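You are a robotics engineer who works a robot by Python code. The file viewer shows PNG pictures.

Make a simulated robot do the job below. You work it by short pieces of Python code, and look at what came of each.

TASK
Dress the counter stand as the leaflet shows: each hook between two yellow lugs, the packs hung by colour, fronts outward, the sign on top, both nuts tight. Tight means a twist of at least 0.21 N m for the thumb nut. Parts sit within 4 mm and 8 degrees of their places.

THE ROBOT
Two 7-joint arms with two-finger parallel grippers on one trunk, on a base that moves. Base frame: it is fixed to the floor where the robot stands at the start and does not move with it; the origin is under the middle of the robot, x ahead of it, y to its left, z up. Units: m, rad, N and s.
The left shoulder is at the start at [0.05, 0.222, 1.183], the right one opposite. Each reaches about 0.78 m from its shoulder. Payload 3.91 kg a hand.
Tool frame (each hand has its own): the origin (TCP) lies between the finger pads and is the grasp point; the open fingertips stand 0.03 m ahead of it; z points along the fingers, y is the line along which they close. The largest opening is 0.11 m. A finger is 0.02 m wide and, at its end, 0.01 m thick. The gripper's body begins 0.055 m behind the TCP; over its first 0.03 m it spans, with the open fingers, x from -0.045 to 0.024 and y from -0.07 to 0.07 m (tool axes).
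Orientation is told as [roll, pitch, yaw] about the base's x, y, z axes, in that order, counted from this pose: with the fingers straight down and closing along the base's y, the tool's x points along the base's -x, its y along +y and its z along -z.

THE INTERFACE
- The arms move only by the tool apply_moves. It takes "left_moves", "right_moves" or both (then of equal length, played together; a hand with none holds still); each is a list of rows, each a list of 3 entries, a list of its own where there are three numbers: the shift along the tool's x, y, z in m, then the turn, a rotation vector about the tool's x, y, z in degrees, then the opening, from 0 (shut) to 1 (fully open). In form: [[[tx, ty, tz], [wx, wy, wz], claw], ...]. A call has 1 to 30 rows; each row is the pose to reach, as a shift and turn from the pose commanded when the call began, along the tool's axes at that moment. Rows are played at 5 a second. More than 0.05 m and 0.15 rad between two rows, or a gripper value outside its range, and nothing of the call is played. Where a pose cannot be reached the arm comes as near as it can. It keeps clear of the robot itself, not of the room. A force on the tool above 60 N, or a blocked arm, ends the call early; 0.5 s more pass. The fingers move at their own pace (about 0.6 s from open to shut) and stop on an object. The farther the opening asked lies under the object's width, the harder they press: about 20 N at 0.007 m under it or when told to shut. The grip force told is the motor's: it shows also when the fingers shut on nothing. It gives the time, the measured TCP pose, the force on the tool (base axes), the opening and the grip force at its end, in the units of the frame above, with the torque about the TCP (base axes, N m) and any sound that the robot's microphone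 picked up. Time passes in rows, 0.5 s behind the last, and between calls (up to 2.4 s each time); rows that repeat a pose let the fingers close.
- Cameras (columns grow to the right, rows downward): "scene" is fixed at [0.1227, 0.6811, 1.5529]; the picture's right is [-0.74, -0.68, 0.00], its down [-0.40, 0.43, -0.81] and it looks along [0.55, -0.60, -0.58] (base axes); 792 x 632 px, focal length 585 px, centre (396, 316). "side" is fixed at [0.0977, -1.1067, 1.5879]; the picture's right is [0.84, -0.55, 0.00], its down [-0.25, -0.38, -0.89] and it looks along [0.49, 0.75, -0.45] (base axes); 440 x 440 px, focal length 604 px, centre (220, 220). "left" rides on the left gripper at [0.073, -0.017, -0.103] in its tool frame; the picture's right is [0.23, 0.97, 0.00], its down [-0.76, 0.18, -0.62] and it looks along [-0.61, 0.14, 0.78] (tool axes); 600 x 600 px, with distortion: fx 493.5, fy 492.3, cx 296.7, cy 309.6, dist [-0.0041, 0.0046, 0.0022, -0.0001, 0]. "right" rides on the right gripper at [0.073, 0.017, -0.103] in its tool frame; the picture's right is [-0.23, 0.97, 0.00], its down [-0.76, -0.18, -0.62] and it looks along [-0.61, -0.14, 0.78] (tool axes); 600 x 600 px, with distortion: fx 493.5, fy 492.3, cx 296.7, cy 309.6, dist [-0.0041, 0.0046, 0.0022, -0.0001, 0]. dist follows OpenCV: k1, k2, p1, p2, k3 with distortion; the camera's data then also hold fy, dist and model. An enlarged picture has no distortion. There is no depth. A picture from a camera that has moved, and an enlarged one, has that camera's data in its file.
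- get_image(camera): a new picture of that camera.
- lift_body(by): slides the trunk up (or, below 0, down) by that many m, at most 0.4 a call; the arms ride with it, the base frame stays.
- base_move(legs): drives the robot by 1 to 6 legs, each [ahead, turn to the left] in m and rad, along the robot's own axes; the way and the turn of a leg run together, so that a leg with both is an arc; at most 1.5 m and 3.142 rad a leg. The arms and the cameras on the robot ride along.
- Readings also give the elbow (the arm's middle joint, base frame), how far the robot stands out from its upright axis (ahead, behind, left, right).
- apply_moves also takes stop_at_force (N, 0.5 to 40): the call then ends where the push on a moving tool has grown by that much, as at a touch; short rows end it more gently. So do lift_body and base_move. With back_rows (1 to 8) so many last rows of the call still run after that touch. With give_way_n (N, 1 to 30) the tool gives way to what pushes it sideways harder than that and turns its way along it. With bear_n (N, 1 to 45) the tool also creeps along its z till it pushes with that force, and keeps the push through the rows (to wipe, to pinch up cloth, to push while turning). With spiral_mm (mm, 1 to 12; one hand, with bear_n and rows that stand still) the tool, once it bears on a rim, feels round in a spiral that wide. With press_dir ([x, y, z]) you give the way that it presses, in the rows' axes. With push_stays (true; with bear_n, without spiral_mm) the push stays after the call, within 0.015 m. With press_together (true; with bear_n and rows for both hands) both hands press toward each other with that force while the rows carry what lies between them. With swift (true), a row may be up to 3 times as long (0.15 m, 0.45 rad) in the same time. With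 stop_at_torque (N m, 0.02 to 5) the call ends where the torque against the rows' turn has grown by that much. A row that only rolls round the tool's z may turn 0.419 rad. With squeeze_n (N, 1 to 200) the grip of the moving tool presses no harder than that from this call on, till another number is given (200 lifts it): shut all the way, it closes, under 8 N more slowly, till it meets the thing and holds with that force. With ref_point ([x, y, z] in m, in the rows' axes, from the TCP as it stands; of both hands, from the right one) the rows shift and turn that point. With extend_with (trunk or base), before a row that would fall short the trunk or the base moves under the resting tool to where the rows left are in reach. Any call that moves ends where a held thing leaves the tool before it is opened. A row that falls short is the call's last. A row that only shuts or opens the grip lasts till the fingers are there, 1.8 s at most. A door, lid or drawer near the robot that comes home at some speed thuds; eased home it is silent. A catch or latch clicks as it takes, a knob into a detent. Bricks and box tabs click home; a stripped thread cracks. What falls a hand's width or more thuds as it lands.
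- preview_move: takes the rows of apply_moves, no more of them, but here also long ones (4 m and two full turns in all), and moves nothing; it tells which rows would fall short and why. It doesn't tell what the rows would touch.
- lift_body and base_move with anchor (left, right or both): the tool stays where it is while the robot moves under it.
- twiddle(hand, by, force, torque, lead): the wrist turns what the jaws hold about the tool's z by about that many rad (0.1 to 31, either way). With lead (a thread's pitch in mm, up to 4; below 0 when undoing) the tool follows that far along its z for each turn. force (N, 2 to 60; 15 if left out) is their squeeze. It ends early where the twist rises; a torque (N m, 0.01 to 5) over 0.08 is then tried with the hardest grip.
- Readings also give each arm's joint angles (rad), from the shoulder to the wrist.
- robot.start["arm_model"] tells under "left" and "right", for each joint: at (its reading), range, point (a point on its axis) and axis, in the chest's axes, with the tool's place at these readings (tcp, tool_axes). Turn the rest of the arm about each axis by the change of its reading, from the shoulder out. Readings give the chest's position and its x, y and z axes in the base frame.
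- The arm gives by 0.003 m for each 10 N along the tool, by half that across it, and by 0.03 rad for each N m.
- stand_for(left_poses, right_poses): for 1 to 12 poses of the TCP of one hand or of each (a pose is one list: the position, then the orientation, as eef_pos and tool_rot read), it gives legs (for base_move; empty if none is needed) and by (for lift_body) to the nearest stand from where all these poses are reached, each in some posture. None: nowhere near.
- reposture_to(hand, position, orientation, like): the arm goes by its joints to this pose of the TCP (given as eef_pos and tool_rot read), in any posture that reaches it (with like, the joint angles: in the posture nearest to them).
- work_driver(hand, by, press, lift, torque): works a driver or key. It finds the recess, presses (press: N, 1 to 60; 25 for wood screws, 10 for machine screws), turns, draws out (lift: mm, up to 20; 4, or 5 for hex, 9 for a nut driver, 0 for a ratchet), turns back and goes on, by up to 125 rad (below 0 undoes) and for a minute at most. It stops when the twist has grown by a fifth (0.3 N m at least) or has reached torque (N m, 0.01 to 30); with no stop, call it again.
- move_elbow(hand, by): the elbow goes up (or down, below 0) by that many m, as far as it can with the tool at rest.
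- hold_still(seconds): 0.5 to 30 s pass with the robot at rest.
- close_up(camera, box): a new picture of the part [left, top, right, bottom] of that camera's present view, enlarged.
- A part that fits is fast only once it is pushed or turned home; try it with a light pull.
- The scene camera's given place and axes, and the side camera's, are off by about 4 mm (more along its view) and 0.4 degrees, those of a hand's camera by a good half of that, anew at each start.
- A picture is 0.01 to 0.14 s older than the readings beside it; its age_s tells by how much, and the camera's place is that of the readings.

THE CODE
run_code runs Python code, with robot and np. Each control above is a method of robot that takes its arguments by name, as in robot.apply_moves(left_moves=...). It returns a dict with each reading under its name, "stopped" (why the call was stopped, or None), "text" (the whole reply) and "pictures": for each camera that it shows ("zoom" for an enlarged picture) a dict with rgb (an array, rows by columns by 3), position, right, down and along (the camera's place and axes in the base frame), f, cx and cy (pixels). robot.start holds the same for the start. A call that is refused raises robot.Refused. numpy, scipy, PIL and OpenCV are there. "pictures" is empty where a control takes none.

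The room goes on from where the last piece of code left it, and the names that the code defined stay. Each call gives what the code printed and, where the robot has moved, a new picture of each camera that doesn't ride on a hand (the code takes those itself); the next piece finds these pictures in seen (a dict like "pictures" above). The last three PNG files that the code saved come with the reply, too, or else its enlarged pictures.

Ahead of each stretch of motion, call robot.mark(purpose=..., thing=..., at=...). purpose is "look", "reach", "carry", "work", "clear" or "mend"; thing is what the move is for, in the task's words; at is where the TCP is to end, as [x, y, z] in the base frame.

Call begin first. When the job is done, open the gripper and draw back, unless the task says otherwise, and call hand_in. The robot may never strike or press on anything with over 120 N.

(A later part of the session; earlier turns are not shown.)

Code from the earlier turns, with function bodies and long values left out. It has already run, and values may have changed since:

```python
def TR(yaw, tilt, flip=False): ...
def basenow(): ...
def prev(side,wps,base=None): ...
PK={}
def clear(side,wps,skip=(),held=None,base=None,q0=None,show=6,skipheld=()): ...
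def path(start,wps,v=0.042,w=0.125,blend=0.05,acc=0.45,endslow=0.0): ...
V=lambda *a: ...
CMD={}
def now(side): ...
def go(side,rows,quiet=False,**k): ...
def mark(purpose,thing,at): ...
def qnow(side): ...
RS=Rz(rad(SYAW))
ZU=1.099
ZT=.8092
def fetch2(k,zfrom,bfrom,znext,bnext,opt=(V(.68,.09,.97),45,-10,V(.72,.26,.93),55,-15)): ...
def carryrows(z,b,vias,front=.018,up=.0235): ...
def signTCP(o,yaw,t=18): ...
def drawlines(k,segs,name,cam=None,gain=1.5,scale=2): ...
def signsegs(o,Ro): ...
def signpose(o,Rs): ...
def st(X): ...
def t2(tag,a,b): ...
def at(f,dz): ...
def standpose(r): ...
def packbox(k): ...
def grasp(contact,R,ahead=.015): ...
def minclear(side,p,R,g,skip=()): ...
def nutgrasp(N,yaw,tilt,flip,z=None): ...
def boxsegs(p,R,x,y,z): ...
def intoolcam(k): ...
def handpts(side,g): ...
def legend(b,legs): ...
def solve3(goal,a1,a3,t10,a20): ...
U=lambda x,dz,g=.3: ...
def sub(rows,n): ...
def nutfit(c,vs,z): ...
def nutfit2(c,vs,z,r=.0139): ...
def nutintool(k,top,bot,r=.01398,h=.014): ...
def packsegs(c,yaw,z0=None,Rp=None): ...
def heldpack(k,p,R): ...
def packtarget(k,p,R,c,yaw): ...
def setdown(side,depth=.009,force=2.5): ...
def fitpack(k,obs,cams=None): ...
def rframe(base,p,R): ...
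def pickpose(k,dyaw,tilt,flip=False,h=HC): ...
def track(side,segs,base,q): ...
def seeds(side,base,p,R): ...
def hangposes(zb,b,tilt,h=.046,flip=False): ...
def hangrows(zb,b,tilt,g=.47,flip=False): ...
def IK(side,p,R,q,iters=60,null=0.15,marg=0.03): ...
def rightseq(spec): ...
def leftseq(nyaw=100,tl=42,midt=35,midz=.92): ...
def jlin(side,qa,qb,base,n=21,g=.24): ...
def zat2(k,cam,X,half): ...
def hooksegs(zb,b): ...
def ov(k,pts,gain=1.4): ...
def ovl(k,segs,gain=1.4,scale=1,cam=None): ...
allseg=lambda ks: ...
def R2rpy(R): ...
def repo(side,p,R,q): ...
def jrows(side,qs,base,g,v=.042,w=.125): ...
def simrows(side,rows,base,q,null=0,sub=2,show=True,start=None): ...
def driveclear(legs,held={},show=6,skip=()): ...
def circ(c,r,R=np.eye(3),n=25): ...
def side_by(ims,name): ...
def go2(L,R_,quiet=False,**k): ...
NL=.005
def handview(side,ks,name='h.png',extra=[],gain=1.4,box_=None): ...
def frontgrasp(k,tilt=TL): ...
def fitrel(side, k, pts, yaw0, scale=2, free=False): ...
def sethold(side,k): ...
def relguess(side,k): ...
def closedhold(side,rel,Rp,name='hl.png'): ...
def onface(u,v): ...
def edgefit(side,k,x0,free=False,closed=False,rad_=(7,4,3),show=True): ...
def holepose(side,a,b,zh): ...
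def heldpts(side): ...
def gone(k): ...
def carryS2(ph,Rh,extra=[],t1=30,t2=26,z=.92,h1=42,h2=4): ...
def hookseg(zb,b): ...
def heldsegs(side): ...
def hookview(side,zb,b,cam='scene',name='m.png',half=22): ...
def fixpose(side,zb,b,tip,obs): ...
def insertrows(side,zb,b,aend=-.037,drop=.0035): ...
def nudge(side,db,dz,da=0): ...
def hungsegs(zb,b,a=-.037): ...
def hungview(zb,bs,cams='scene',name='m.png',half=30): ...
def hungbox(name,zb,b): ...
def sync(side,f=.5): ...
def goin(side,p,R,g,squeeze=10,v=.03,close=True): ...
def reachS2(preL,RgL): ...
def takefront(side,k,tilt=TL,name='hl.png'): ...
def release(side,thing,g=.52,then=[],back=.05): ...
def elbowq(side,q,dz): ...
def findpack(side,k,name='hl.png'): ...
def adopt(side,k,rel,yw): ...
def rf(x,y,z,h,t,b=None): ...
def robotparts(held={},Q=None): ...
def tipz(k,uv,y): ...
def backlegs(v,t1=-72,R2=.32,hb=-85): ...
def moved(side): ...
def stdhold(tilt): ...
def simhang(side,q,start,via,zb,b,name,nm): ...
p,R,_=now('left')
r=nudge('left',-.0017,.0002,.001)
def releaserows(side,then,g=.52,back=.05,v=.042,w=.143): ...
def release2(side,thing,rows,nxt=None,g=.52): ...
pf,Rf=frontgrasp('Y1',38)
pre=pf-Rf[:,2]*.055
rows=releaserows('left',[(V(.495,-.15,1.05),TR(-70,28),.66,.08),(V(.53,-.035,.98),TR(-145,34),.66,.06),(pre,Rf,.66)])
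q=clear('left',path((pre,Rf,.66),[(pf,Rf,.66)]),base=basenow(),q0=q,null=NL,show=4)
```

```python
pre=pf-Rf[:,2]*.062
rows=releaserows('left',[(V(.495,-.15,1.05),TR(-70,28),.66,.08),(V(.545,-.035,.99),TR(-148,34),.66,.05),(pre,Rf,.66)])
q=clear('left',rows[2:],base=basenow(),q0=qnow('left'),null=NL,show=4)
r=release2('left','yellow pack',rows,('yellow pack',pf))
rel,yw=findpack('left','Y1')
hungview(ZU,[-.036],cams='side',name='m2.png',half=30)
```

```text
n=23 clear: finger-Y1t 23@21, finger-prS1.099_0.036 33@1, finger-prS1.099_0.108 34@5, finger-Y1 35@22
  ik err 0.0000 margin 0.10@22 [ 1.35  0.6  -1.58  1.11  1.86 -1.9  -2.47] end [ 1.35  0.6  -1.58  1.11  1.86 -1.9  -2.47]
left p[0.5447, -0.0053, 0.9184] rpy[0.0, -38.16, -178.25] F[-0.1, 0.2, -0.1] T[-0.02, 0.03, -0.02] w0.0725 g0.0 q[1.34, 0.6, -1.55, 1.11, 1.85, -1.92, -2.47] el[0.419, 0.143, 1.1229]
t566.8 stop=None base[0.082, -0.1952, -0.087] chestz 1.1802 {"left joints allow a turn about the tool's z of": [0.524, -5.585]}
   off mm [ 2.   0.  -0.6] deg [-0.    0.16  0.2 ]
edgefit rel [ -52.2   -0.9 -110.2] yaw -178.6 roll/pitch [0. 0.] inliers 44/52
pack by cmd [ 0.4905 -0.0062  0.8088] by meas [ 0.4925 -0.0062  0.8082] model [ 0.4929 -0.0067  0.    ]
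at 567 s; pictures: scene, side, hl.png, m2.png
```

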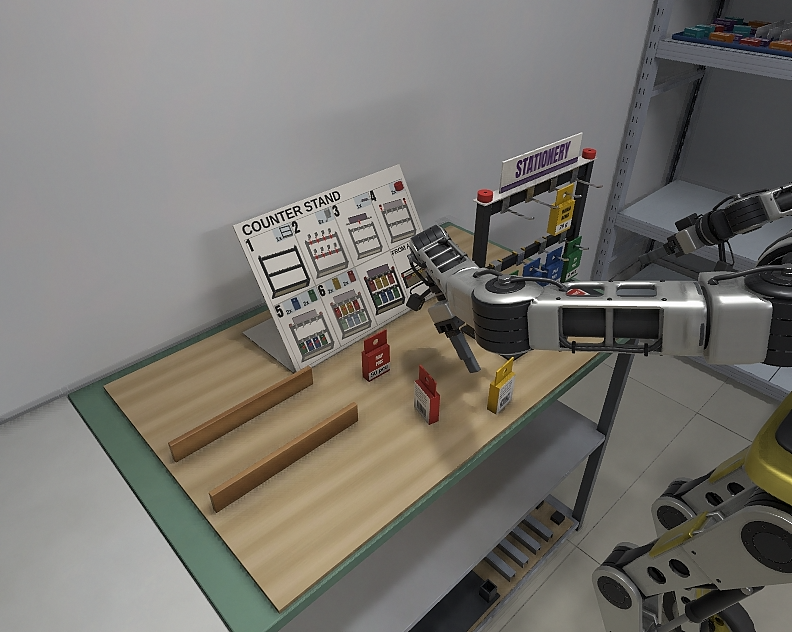

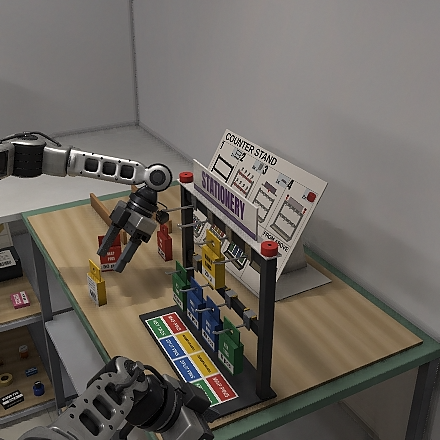

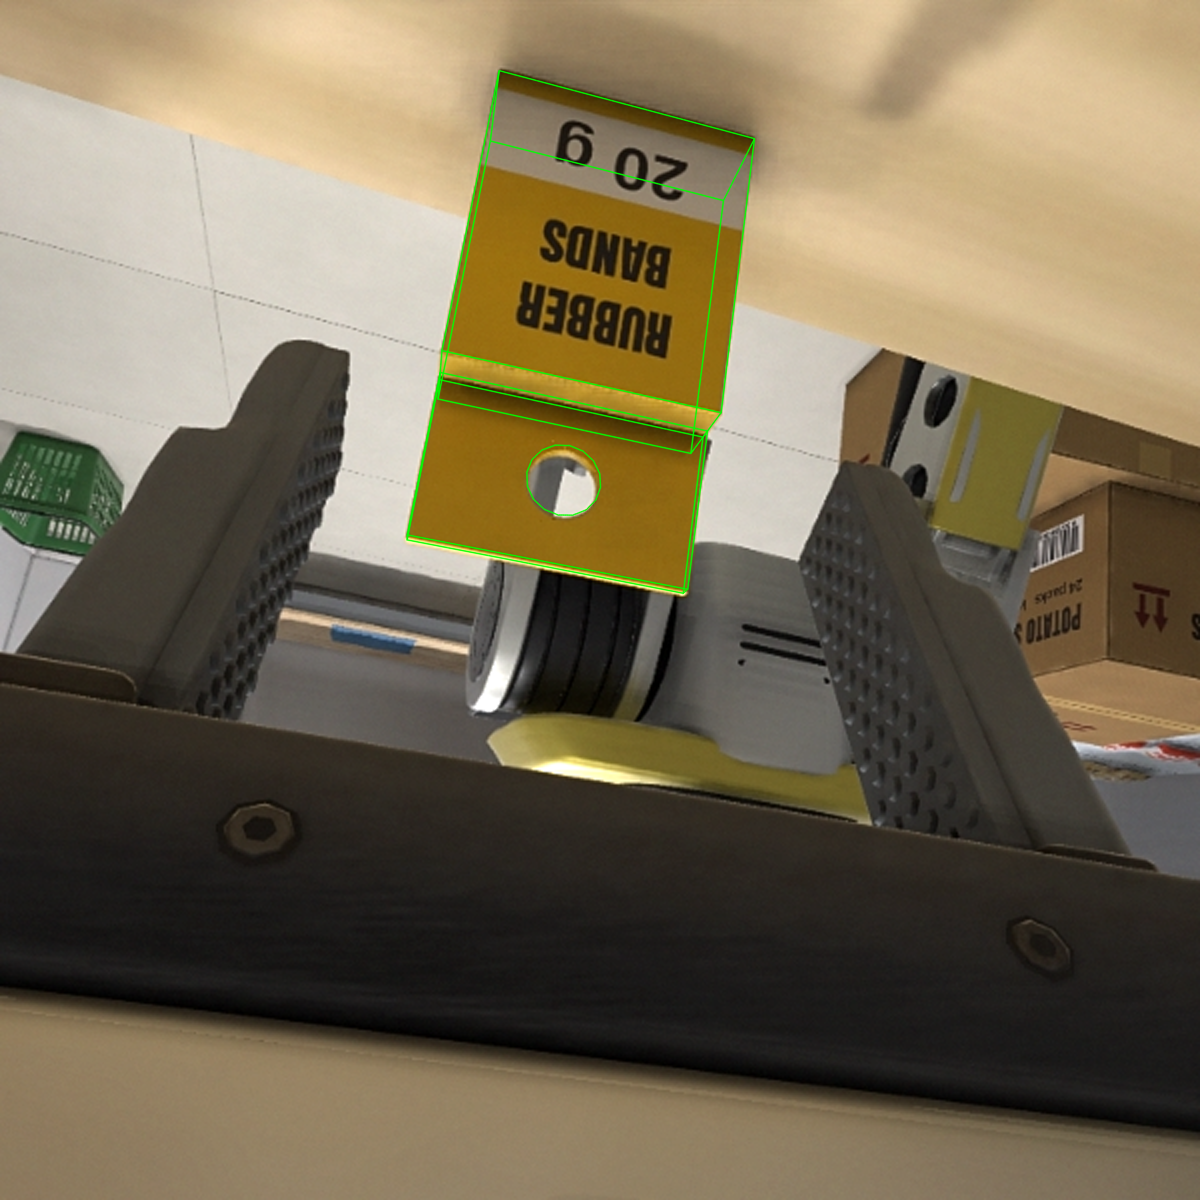

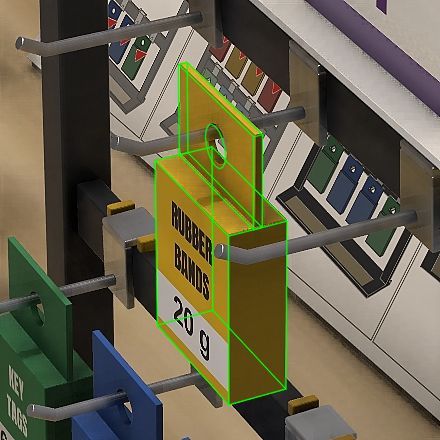

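```python
CMD['left']=(PK['Y1']['c']+V(0,0,ZT)-rel,now('left')[1]); PK['Y1']['yaw']=yw
takefront('left','Y1',tilt=38); sync('left')
p,R,_=now('left'); ph,Rh=holepose('left',-.09,.036,ZU-.013)
rows=path((p,R,0),[(p+V(0,0,.055),R,0,.03),(V(.485,-.08,1.02),TR(-90,30),0,.08),(holepose('left',-.118,.06,ZU-.013)[0],TR(-20,36),0,.03),(ph,Rh,0)],w=.143,endslow=.3)
q=clear('left',[(a,b_,.47) for a,b_,_ in rows],held=heldpts('left'),base=basenow(),q0=qnow('left'),null=NL,show=6,skipheld=('table',)); t=prev('left',rows)['text']; print(t)
```

```text
edgefit rel [-11.3  -0.4 -61.1] yaw -178.6 roll/pitch [0. 0.] inliers 45/52
   nominal [-11.7  -0.3 -61. ]
left p[0.5044, -0.0054, 0.8697] rpy[-0.11, -37.99, -178.82] F[-0.2, -1.0, -0.7] T[0.0, 0.01, 0.01] w0.0513 g8.9 q[1.24, 0.67, -1.59, 1.28, 1.83, -1.79, -2.41] el[0.4033, 0.1646, 1.1036]
t569.5 stop=None base[0.0821, -0.1952, -0.087] chestz 1.1823 {'left_mean force': [-0.09, 0.08, -0.04], 'right_mean force': [-0.08, -0.01, -0.09], "left joints allow a turn about the tool's z of": [0.524, -5.585]}
   off mm [-0.2  1.  -0.5] deg [ 0.09 -0.01 -0.29]
edgefit rel [-11.7  -0.4 -61. ] yaw -178.9 roll/pitch [0.2 0. ] inliers 41/52
   before, centred [-11.3  -0.3 -61.1]
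   in tool [28.4  0.1 55.3]
  n=25 clear: held-prS1.099_0.036 12@24, finger-hY2 30@24, finger-prS1.099_0.036 30@24, finger-prS1.099_0.108 34@22, finger-prS1.099_-0.036 35@24, held-prS1.099_0.108 38@20
  ik err 0.0000 margin 0.16@1 [ 1.31  0.71 -1.56  1.35  1.88 -1.85 -2.34] end [ 1.68  0.26 -1.55  1.91  1.02 -1.61  1.61]
every row is in reach
at 570 s; pictures: scene, side, hl.png
```

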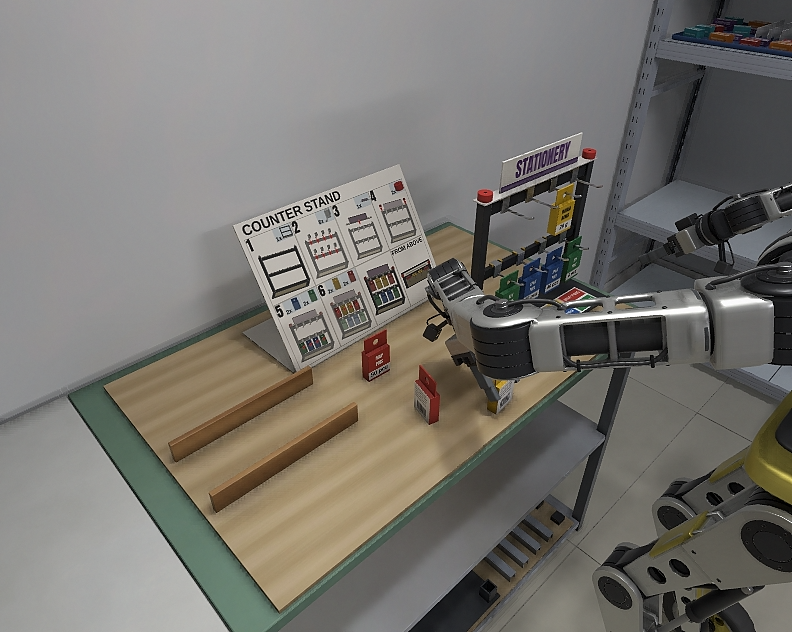

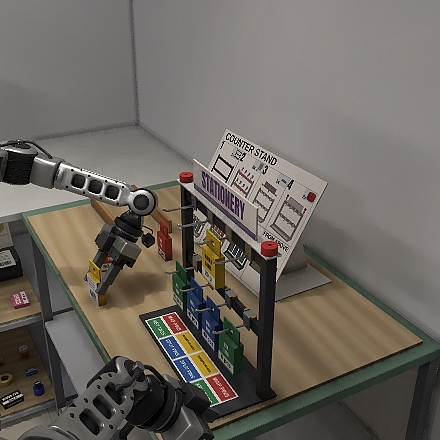

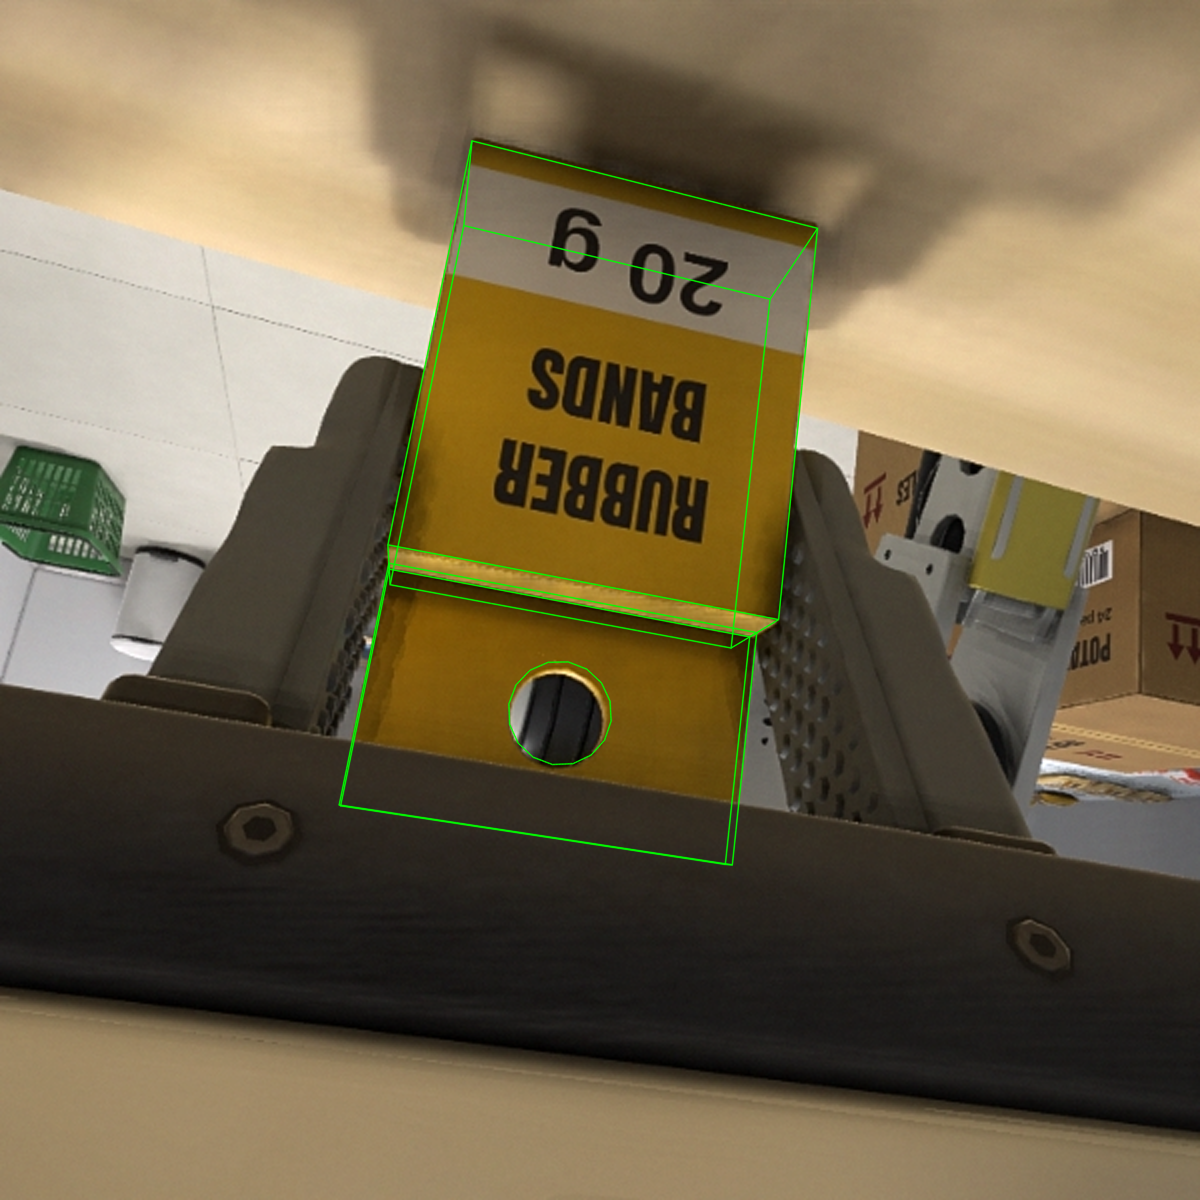

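```python
def approach(side,zb,b): 
    ph,Rh=holepose(side,-.088,b,zb-.013); return [(holepose(side,-.112,b,zb-.013)[0],Rh,0,.012),(ph,Rh,0)]
rows=path((p,R,0),[(p+V(0,0,.055),R,0,.03),(V(.485,-.08,1.02),TR(-90,30),0,.08)]+approach('left',ZU,.036),w=.143,endslow=.3)
q=clear('left',[(a,b_,.47) for a,b_,_ in rows],held=heldpts('left'),base=basenow(),q0=qnow('left'),null=NL,show=6,skipheld=('table',)); t=prev('left',rows)['text']; assert 'every row' in t
mark('carry','yellow pack',holepose('left',-.037,.036,ZU-.0225)[0]); r=go('left',rows)
hookview('left',ZU,.036,cam='side')
```

```text
n=25 clear: held-prS1.099_0.036 11@24, finger-hY2 28@24, finger-prS1.099_0.036 29@24, finger-prS1.099_-0.036 34@24, finger-prS1.099_0.108 34@24, finger-hY2t 37@24
  ik err 0.0000 margin 0.16@1 [ 1.31  0.71 -1.56  1.35  1.88 -1.85 -2.34] end [ 1.66  0.26 -1.53  1.9   1.01 -1.62  1.59]
left p[0.5392, -0.2523, 1.0689] rpy[0.0, -37.99, -6.53] F[0.8, 0.1, -0.3] T[0.03, 0.0, 0.03] w0.0515 g9.4 q[1.63, 0.26, -1.52, 1.91, 0.98, -1.64, 1.58] el[0.4511, 0.0487, 1.2047]
t574.9 stop=None base[0.082, -0.1952, -0.087] chestz 1.1854 {"left joints allow a turn about the tool's z of": [4.712, -1.745]}
   off mm [-0.5 -0.  -0.1] deg [0.   0.01 0.03]
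hole (cmd) [ -88.   36. 1086.]
at 575 s; pictures: scene, side, m.png
```

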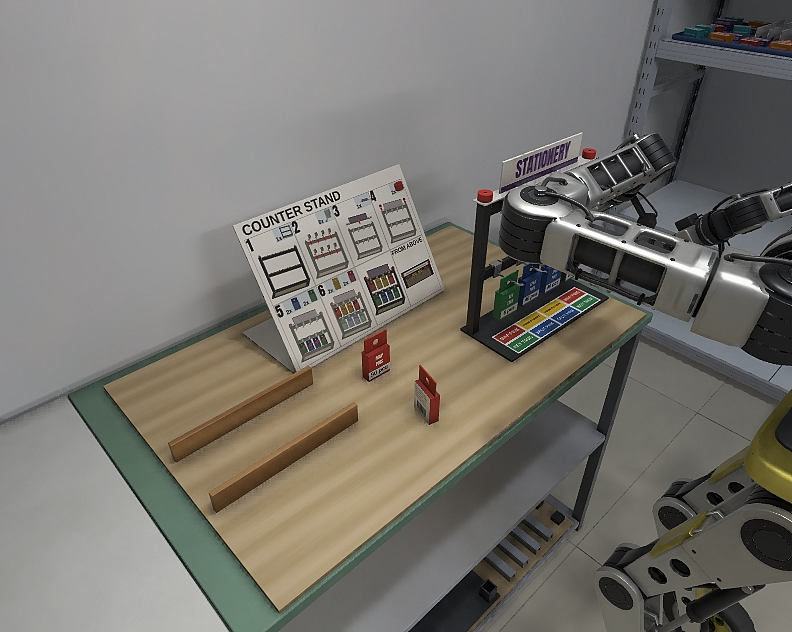

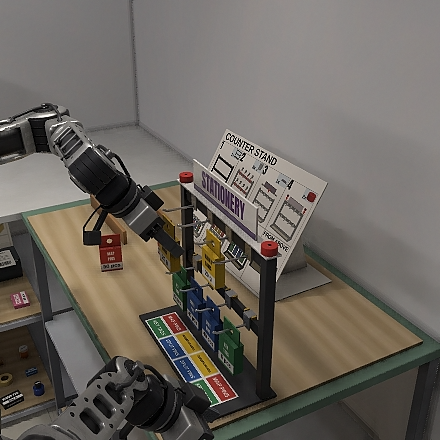

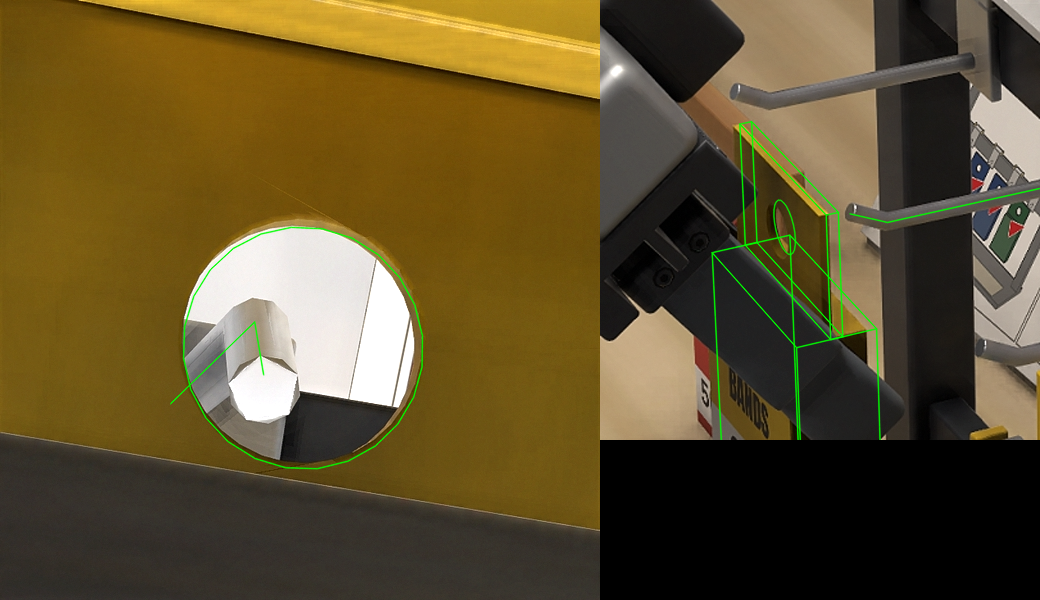

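```python
fixpose('left',ZU,.036,(264,389),{'zside':{'tl':(134,126),'tr':(221,216)}})
rows=insertrows('left',ZU,.036,drop=.0036)
print(prev('left',rows)['text'][:200])
mark('carry','yellow pack',rows[-1][0])
r=go('left',rows,stop_at_force=3)
hookview('left',ZU,.036,cam='side')
```

```text
offset (a,b,z) mm [-1.4 -0.2 -0.4] res [-0.1 -0.4  0.2  0.3 -0.   0.6 -0.1 -0.  -0.1]
every row is in reach
left p[0.5917, -0.2579, 1.0605] rpy[0.0, -37.99, -6.65] F[-0.5, 1.0, -0.1] T[-0.03, 0.02, 0.01] w0.0515 g9.1 q[1.6, 0.24, -1.52, 1.71, 0.95, -1.54, 1.44] el[0.452, 0.0432, 1.1957]
t577.8 stop=None base[0.0821, -0.1952, -0.087] chestz 1.1854 {"left joints allow a turn about the tool's z of": [4.712, -2.443]}
   off mm [ 1.4  0.2 -0.1] deg [ 0.    0.01 -0.09]
hole (cmd) [ -37.    36.  1077.6]
at 578 s; pictures: scene, side, m.png
```

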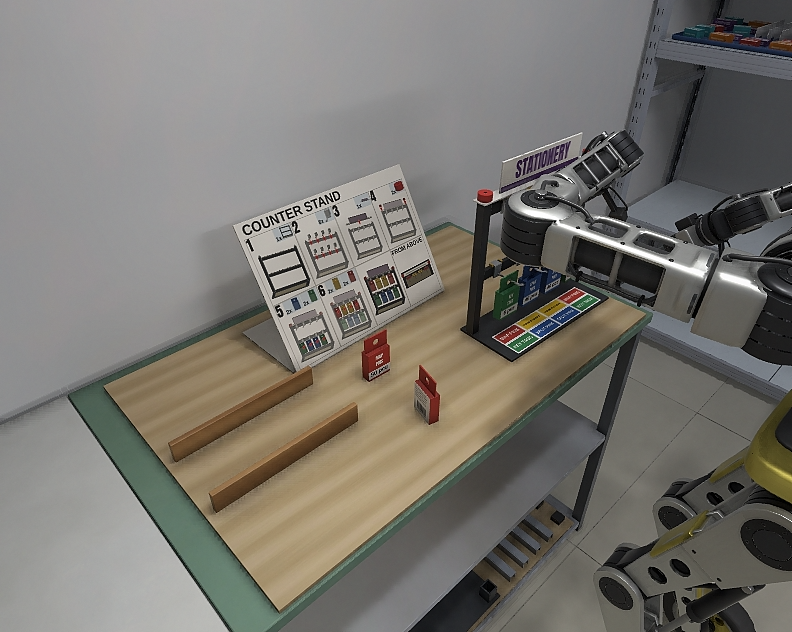

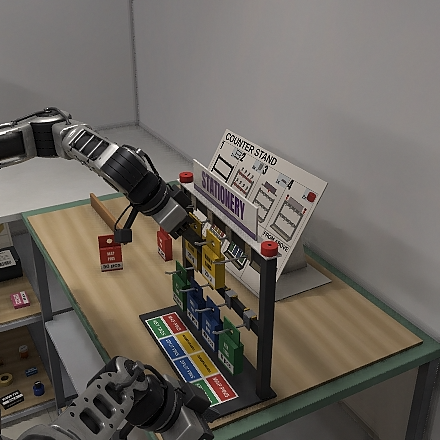

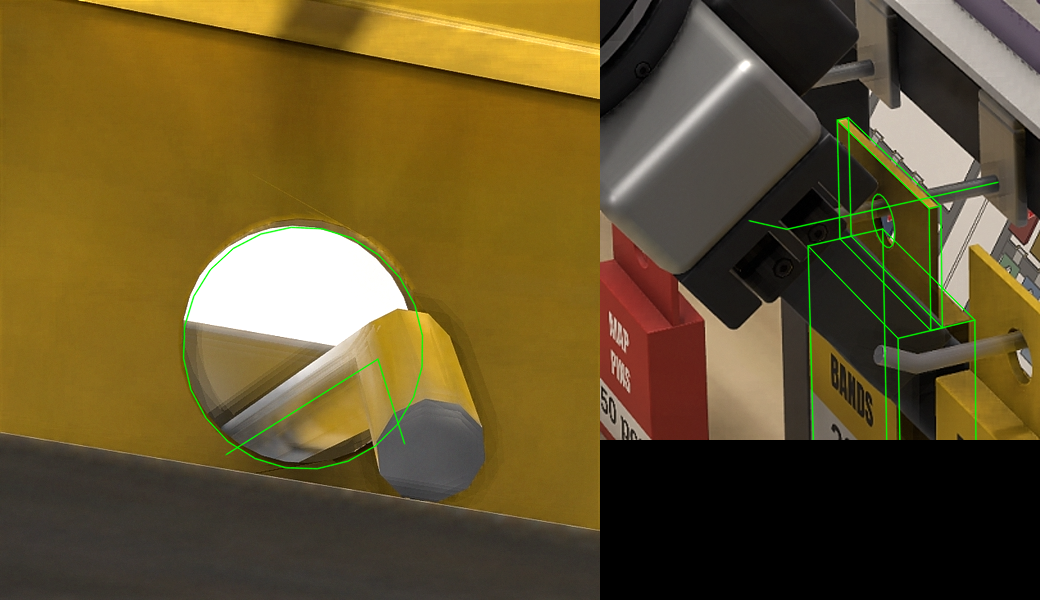

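```python
hungbox('hY1',ZU,.036)
print(PK['R1'],PK['R2'])
pf,Rf=frontgrasp('R1',42); print(pf)
rows=releaserows('left',[(V(.50,-.10,1.04),TR(25,35),.66,.04),(pf-Rf[:,2]*.055,Rf,.66)])
print(len(rows))
print(clear('left',rows[2:],base=basenow(),q0=qnow('left'),null=NL))
print(prev('left',rows)['text'][:300])
for r_ in rows: print(np.round(r_[0],3),r_[2])
```

```text
{'c': array([0.574, 0.1  , 0.   ]), 'yaw': 70, 'w': np.float64(0.051278130547647564)} {'c': array([0.715, 0.085, 0.   ]), 'yaw': -6.6, 'w': np.float64(0.05143423720576011)}
[0.5697 0.0881 0.8693]
14
  n=12 clear: finger-R1t 23@11, finger-R1 28@11, finger-prS1.099_0.036 39@0, finger-prS1.099_0.108 40@0, finger-hY1 42@0, finger-hY2 45@0
  ik err 0.0000 margin 0.07@5 [ 1.51  0.64 -1.59  2.18  0.98 -1.94  2.14] end [ 1.33  0.75 -1.71  1.82  0.84 -1.88  2.4 ]
[ 1.3288  0.7507 -1.7108  1.815   0.8356 -1.8793  2.4043]
every row is in reach
[ 0.58  -0.257  1.061] 0.52
[ 0.554 -0.254  1.061] 0.5264212420010383
[ 0.523 -0.237  1.061] 0.6055317868035671
[ 0.517 -0.2    1.055] 0.6201264245315831
[ 0.511 -0.163  1.05 ] 0.6347194033836256
[ 0.505 -0.127  1.044] 0.6490142400629276
[ 0.505 -0.094  1.032] 0.6580146793560517
[ 0.512 -0.067  1.012] 0.66
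[ 0.522 -0.041  0.99 ] 0.66
[ 0.532 -0.015  0.968] 0.66
[0.541 0.011 0.946] 0.66
[0.55  0.034 0.927] 0.66
[0.555 0.048 0.915] 0.66
[0.557 0.053 0.91 ] 0.66
at 578 s; pictures: scene, side
```

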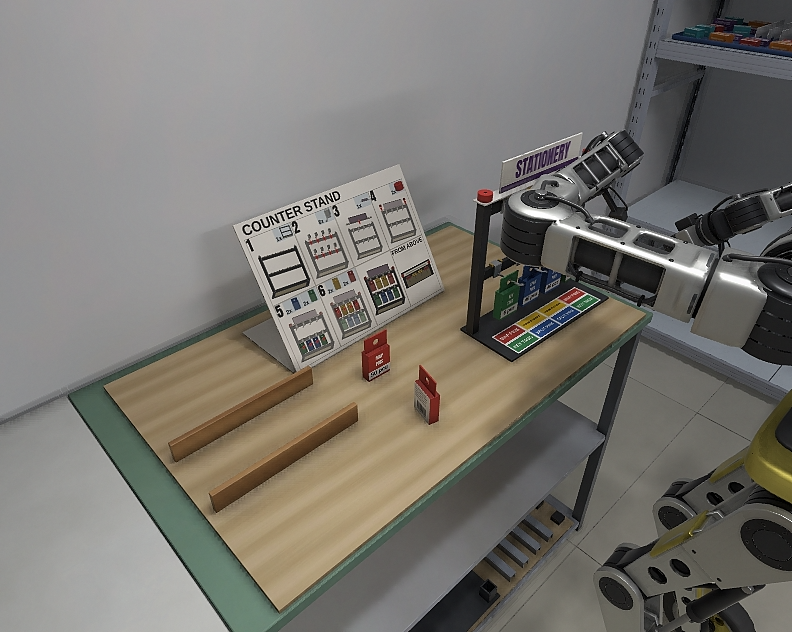

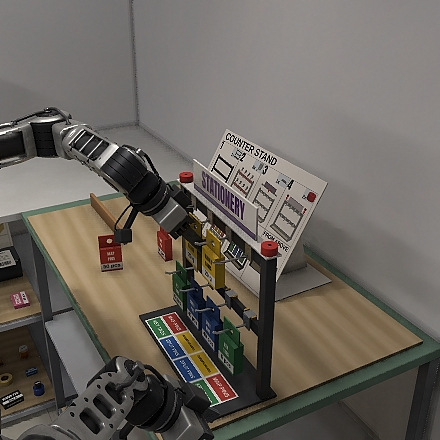

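```python
print(clear('left',rows[:4],base=basenow(),q0=qnow('left'),null=NL))
r=release2('left','yellow pack',rows,('red pack',pf))
rel,yw=findpack('left','R1')
hungview(ZU,[.036,-.036],cams='side scene',half=52)
```

```text
n=4 clear: finger-hY1 2@0, finger-hY2 6@0, finger-hY1t 6@0, finger-hY2t 8@0, body-prS1.099_0.036 24@0, finger-prS1.099_-0.036 26@0
  ik err 0.0000 margin 0.23@3 [ 1.6   0.36 -1.52  2.06  0.99 -1.78  1.78] end [ 1.6   0.36 -1.52  2.06  0.99 -1.78  1.78]
[ 1.5977  0.3572 -1.5201  2.0585  0.9906 -1.7755  1.7835]
left p[0.5574, 0.0536, 0.9091] rpy[0.11, -42.23, 70.07] F[-0.1, -0.6, -0.3] T[0.05, 0.02, 0.01] w0.0715 g0.2 q[1.53, 0.71, -1.96, 1.82, 0.98, -1.76, 2.5] el[0.4061, 0.1763, 1.1629]
t581.6 stop=None base[0.082, -0.1952, -0.087] chestz 1.1808 {"left joints allow a turn about the tool's z of": [5.585, -0.698]}
   off mm [ 0.3  0.1 -1.1] deg [0.24 0.   0.15]
edgefit rel [  18.2   48.7 -100.4] yaw 70.8 roll/pitch [0. 0.] inliers 49/52
pack by cmd [0.5753 0.1022 0.8098] by meas [0.5756 0.1023 0.8087] model [0.574 0.1   0.   ]
at 582 s; pictures: scene, side, hl.png, m.png
```

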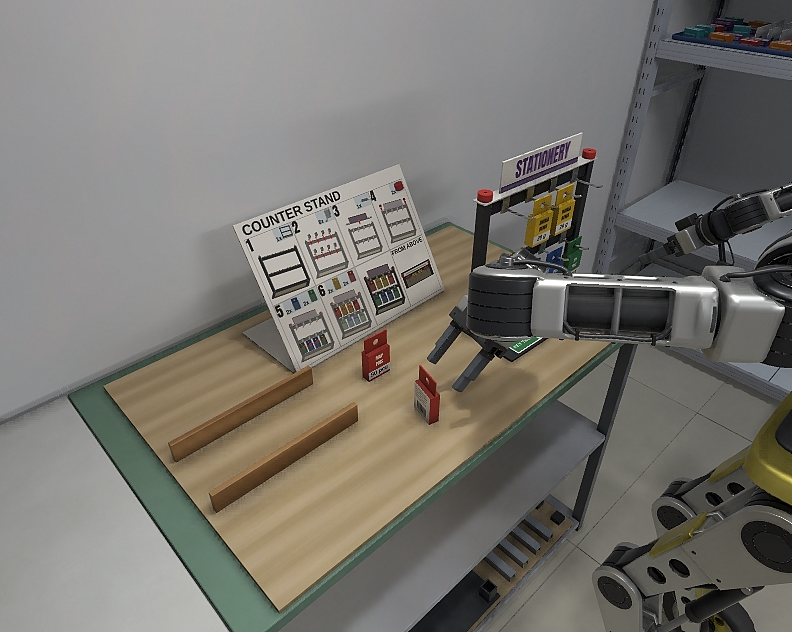

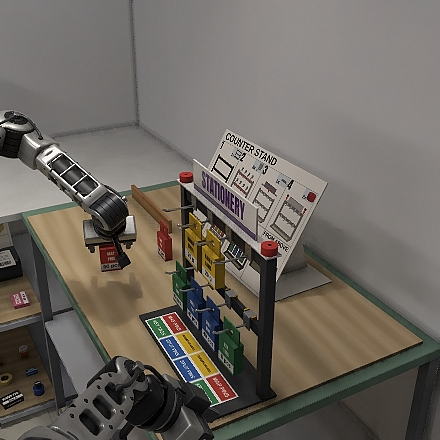

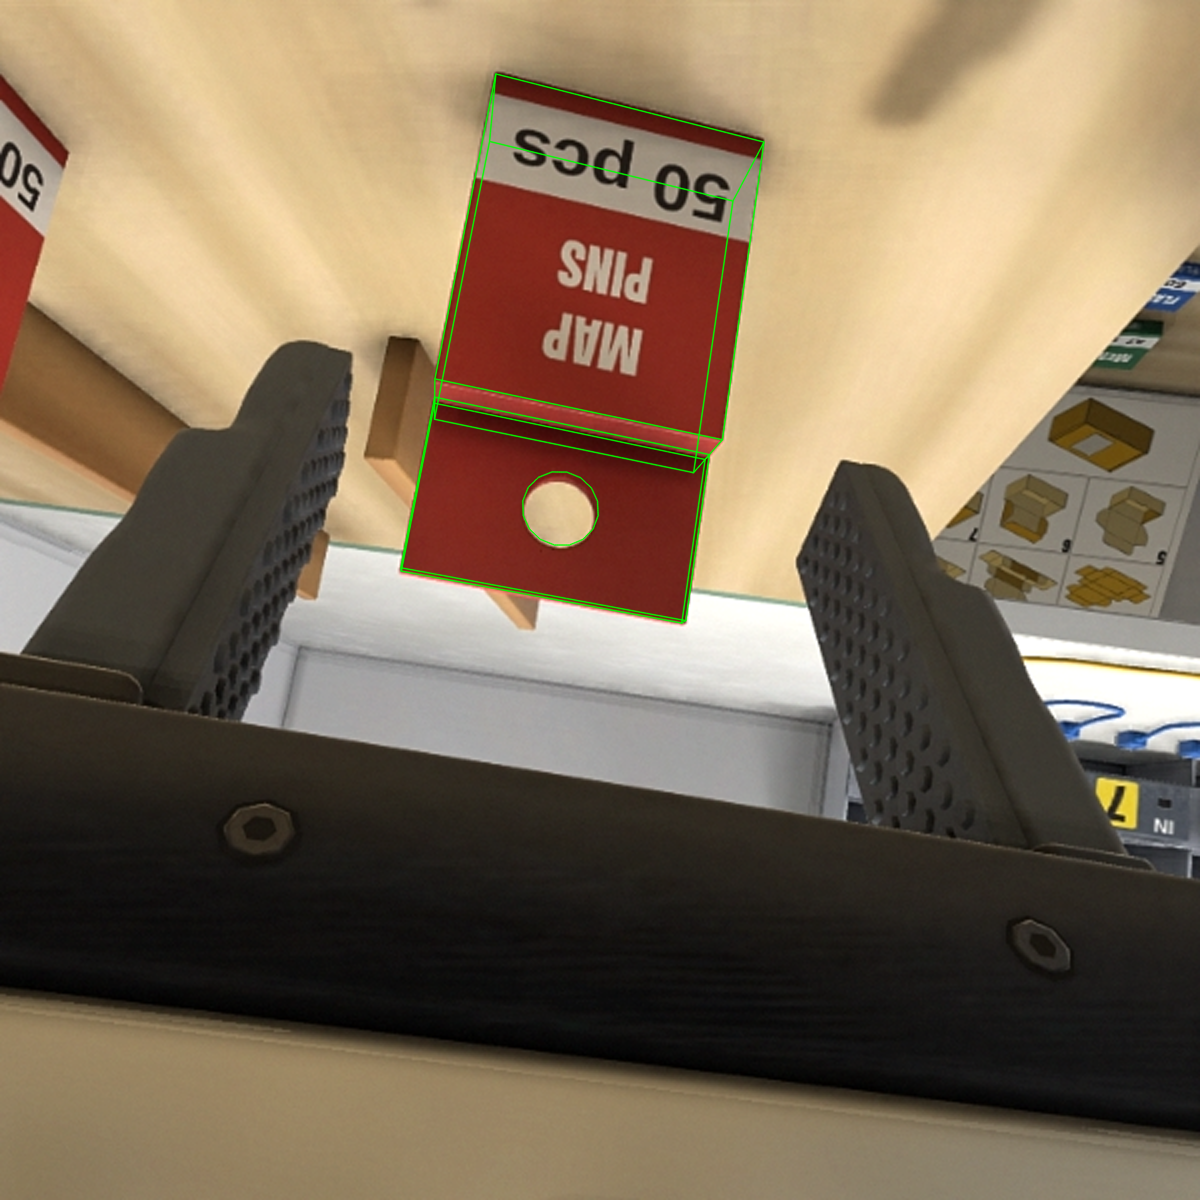

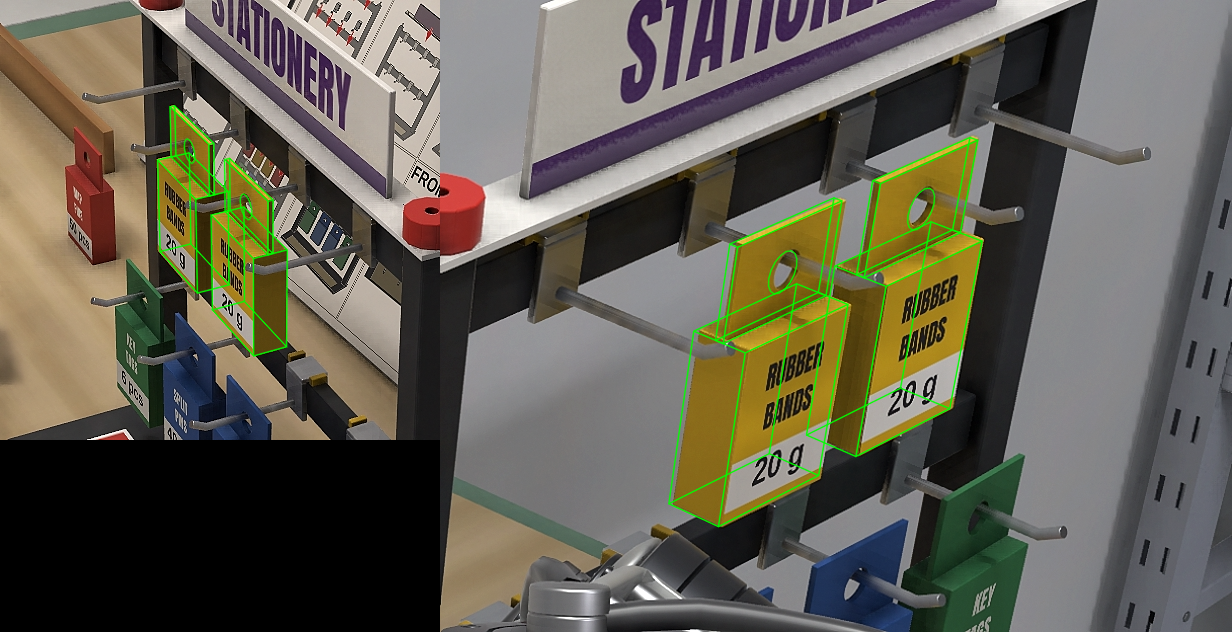

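```python
adopt('left','R1',rel,yw)
takefront('left','R1',42)
sync('left')
p,R,_=now('left')
rows=path((p,R,0),[(p+V(0,0,.05),R,0,.02),(V(.52,-.10,1.05),TR(20,35),0,.04),(holepose('left',-.115,-.04,ZU-.013)[0],holepose('left',-.115,-.04,ZU-.013)[1],0,.03)]+approach('left',ZU,-.108),w=.143,endslow=.3)
print(len(rows)); print(clear('left',rows,base=basenow(),q0=qnow('left'),null=NL,held=heldpts('left')))
print(prev('left',rows)['text'][:300])
for r_ in rows: print(np.round(r_[0],3),st(r_[0]))
```

```text
edgefit rel [  3.9  11.7 -60.7] yaw 71.0 roll/pitch [-0.  0.] inliers 42/52
   nominal [  4.2  12.  -60.1]
left p[0.5711, 0.0906, 0.8699] rpy[0.17, -42.17, 70.42] F[-0.1, 0.4, 0.5] T[0.01, 0.01, -0.04] w0.0515 g6.7 q[1.46, 0.76, -2.0, 1.71, 0.9, -1.64, 2.44] el[0.3941, 0.1873, 1.1473]
t584.1 stop=None base[0.0821, -0.1952, -0.087] chestz 1.1808 {'left_mean force': [-0.06, -0.11, 0.23], 'right_mean force': [0.08, 0.02, 0.02], "left joints allow a turn about the tool's z of": [5.585, -0.698]}
   off mm [-0.   0.4  0.6] deg [ 0.2   0.06 -0.22]
edgefit rel [  4.2  11.8 -60.7] yaw 70.7 roll/pitch [-0.  0.] inliers 41/52
   before, centred [  4.1  11.6 -60.7]
   in tool [31.4 -0.1 53.5]
18
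  n=18 clear: held-table 10@0, held-prS1.099_-0.108 11@17, finger-prS1.099_-0.108 17@17, held-prS1.099_-0.036 33@14, held-prS1.099_0.036 36@11, held-hY2 37@17
  ik err 0.0000 margin 0.17@16 [ 1.8  -0.23 -1.68  1.48  1.08 -1.52  1.72] end [ 1.8  -0.23 -1.68  1.45  1.08 -1.51  1.7 ]
[ 1.7977 -0.2272 -1.6807  1.4516  1.0779 -1.5103  1.6988]
every row is in reach
[0.571 0.09  0.88 ] [-107.6  379.9  880.1]
[0.571 0.09  0.908] [-107.7  379.2  907.6]
[0.565 0.067 0.936] [-111.2  355.9  935.7]
[0.557 0.038 0.956] [-115.6  326.1  955.6]
[0.549 0.009 0.975] [-120.   296.4  975.5]
[ 0.541 -0.02   0.995] [-124.5  266.6  995.3]
[ 0.534 -0.049  1.015] [-128.9  236.9 1015.2]
[ 0.526 -0.079  1.035] [-133.2  206.7 1035. ]
[ 0.519 -0.115  1.049] [-135.4  169.9 1049.4]
[ 0.516 -0.155  1.055] [-134.4  130.2 1054.6]
[ 0.513 -0.194  1.058] [-132.8   90.4 1057.9]
[ 0.51  -0.234  1.061] [-131.2   50.5 1061.2]
[ 0.507 -0.274  1.065] [-129.5   10.6 1064.5]
[ 0.504 -0.314  1.068] [-127.9  -29.2 1067.6]
[ 0.501 -0.353  1.069] [-126.2  -69.  1068.7]
[ 0.5   -0.385  1.069] [-124.3 -100.4 1068.7]
[ 0.515 -0.394  1.069] [-108.1 -107.9 1068.7]
[ 0.522 -0.395  1.069] [-100.5 -107.9 1068.7]
at 584 s; pictures: scene, side, hl.png
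```

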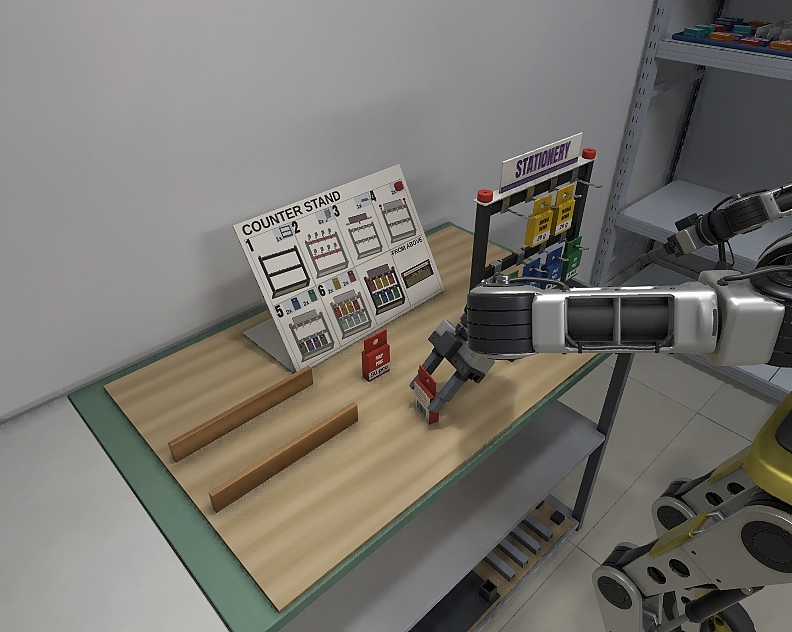

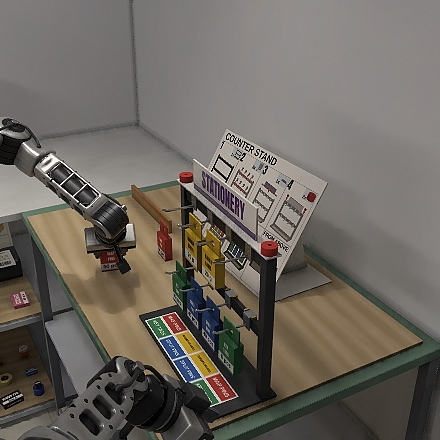

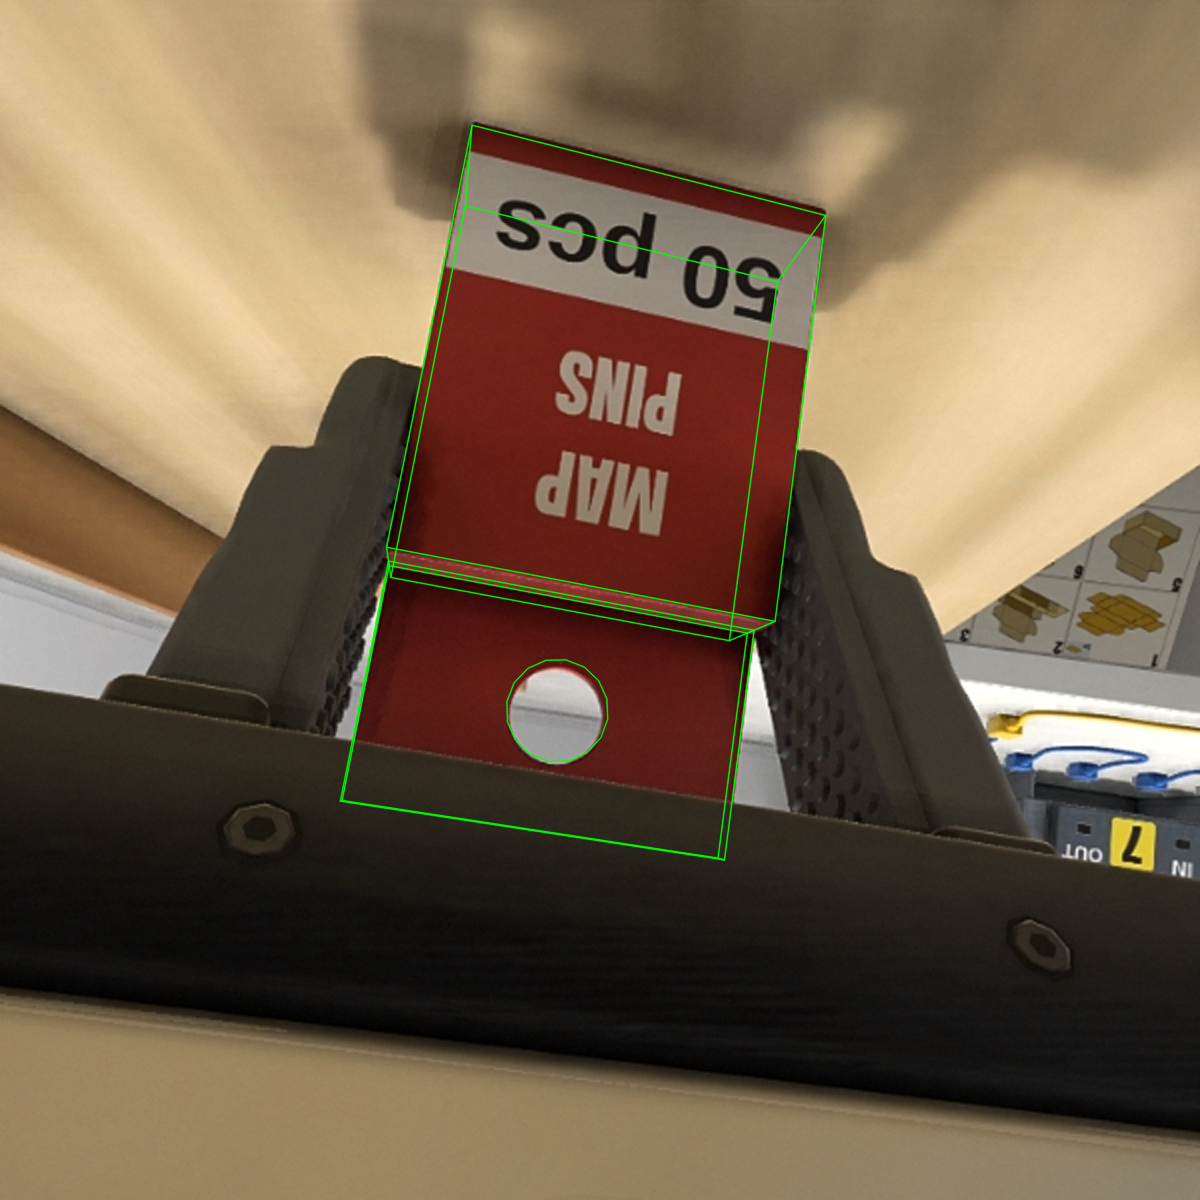

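```python
mark('carry','red pack',holepose('left',-.037,-.108,ZU-.0214)[0])
r=go('left',rows)
hookview('left',ZU,-.108,cam='side')
```

```text
left p[0.5228, -0.3952, 1.0693] rpy[0.11, -42.0, -6.42] F[-0.3, -0.8, 0.0] T[0.01, 0.03, 0.01] w0.0510 g9.3 q[1.79, -0.24, -1.68, 1.44, 1.07, -1.51, 1.7] el[0.4217, -0.0968, 1.2439]
t588.1 stop=None base[0.082, -0.1952, -0.087] chestz 1.1837 {"left joints allow a turn about the tool's z of": [4.712, -1.745]}
   off mm [ 0.4 -0.1  0.6] deg [ 0.08 -0.01  0.22]
hole (cmd) [ -88. -108. 1086.]
at 588 s; pictures: scene, side, m.png
```

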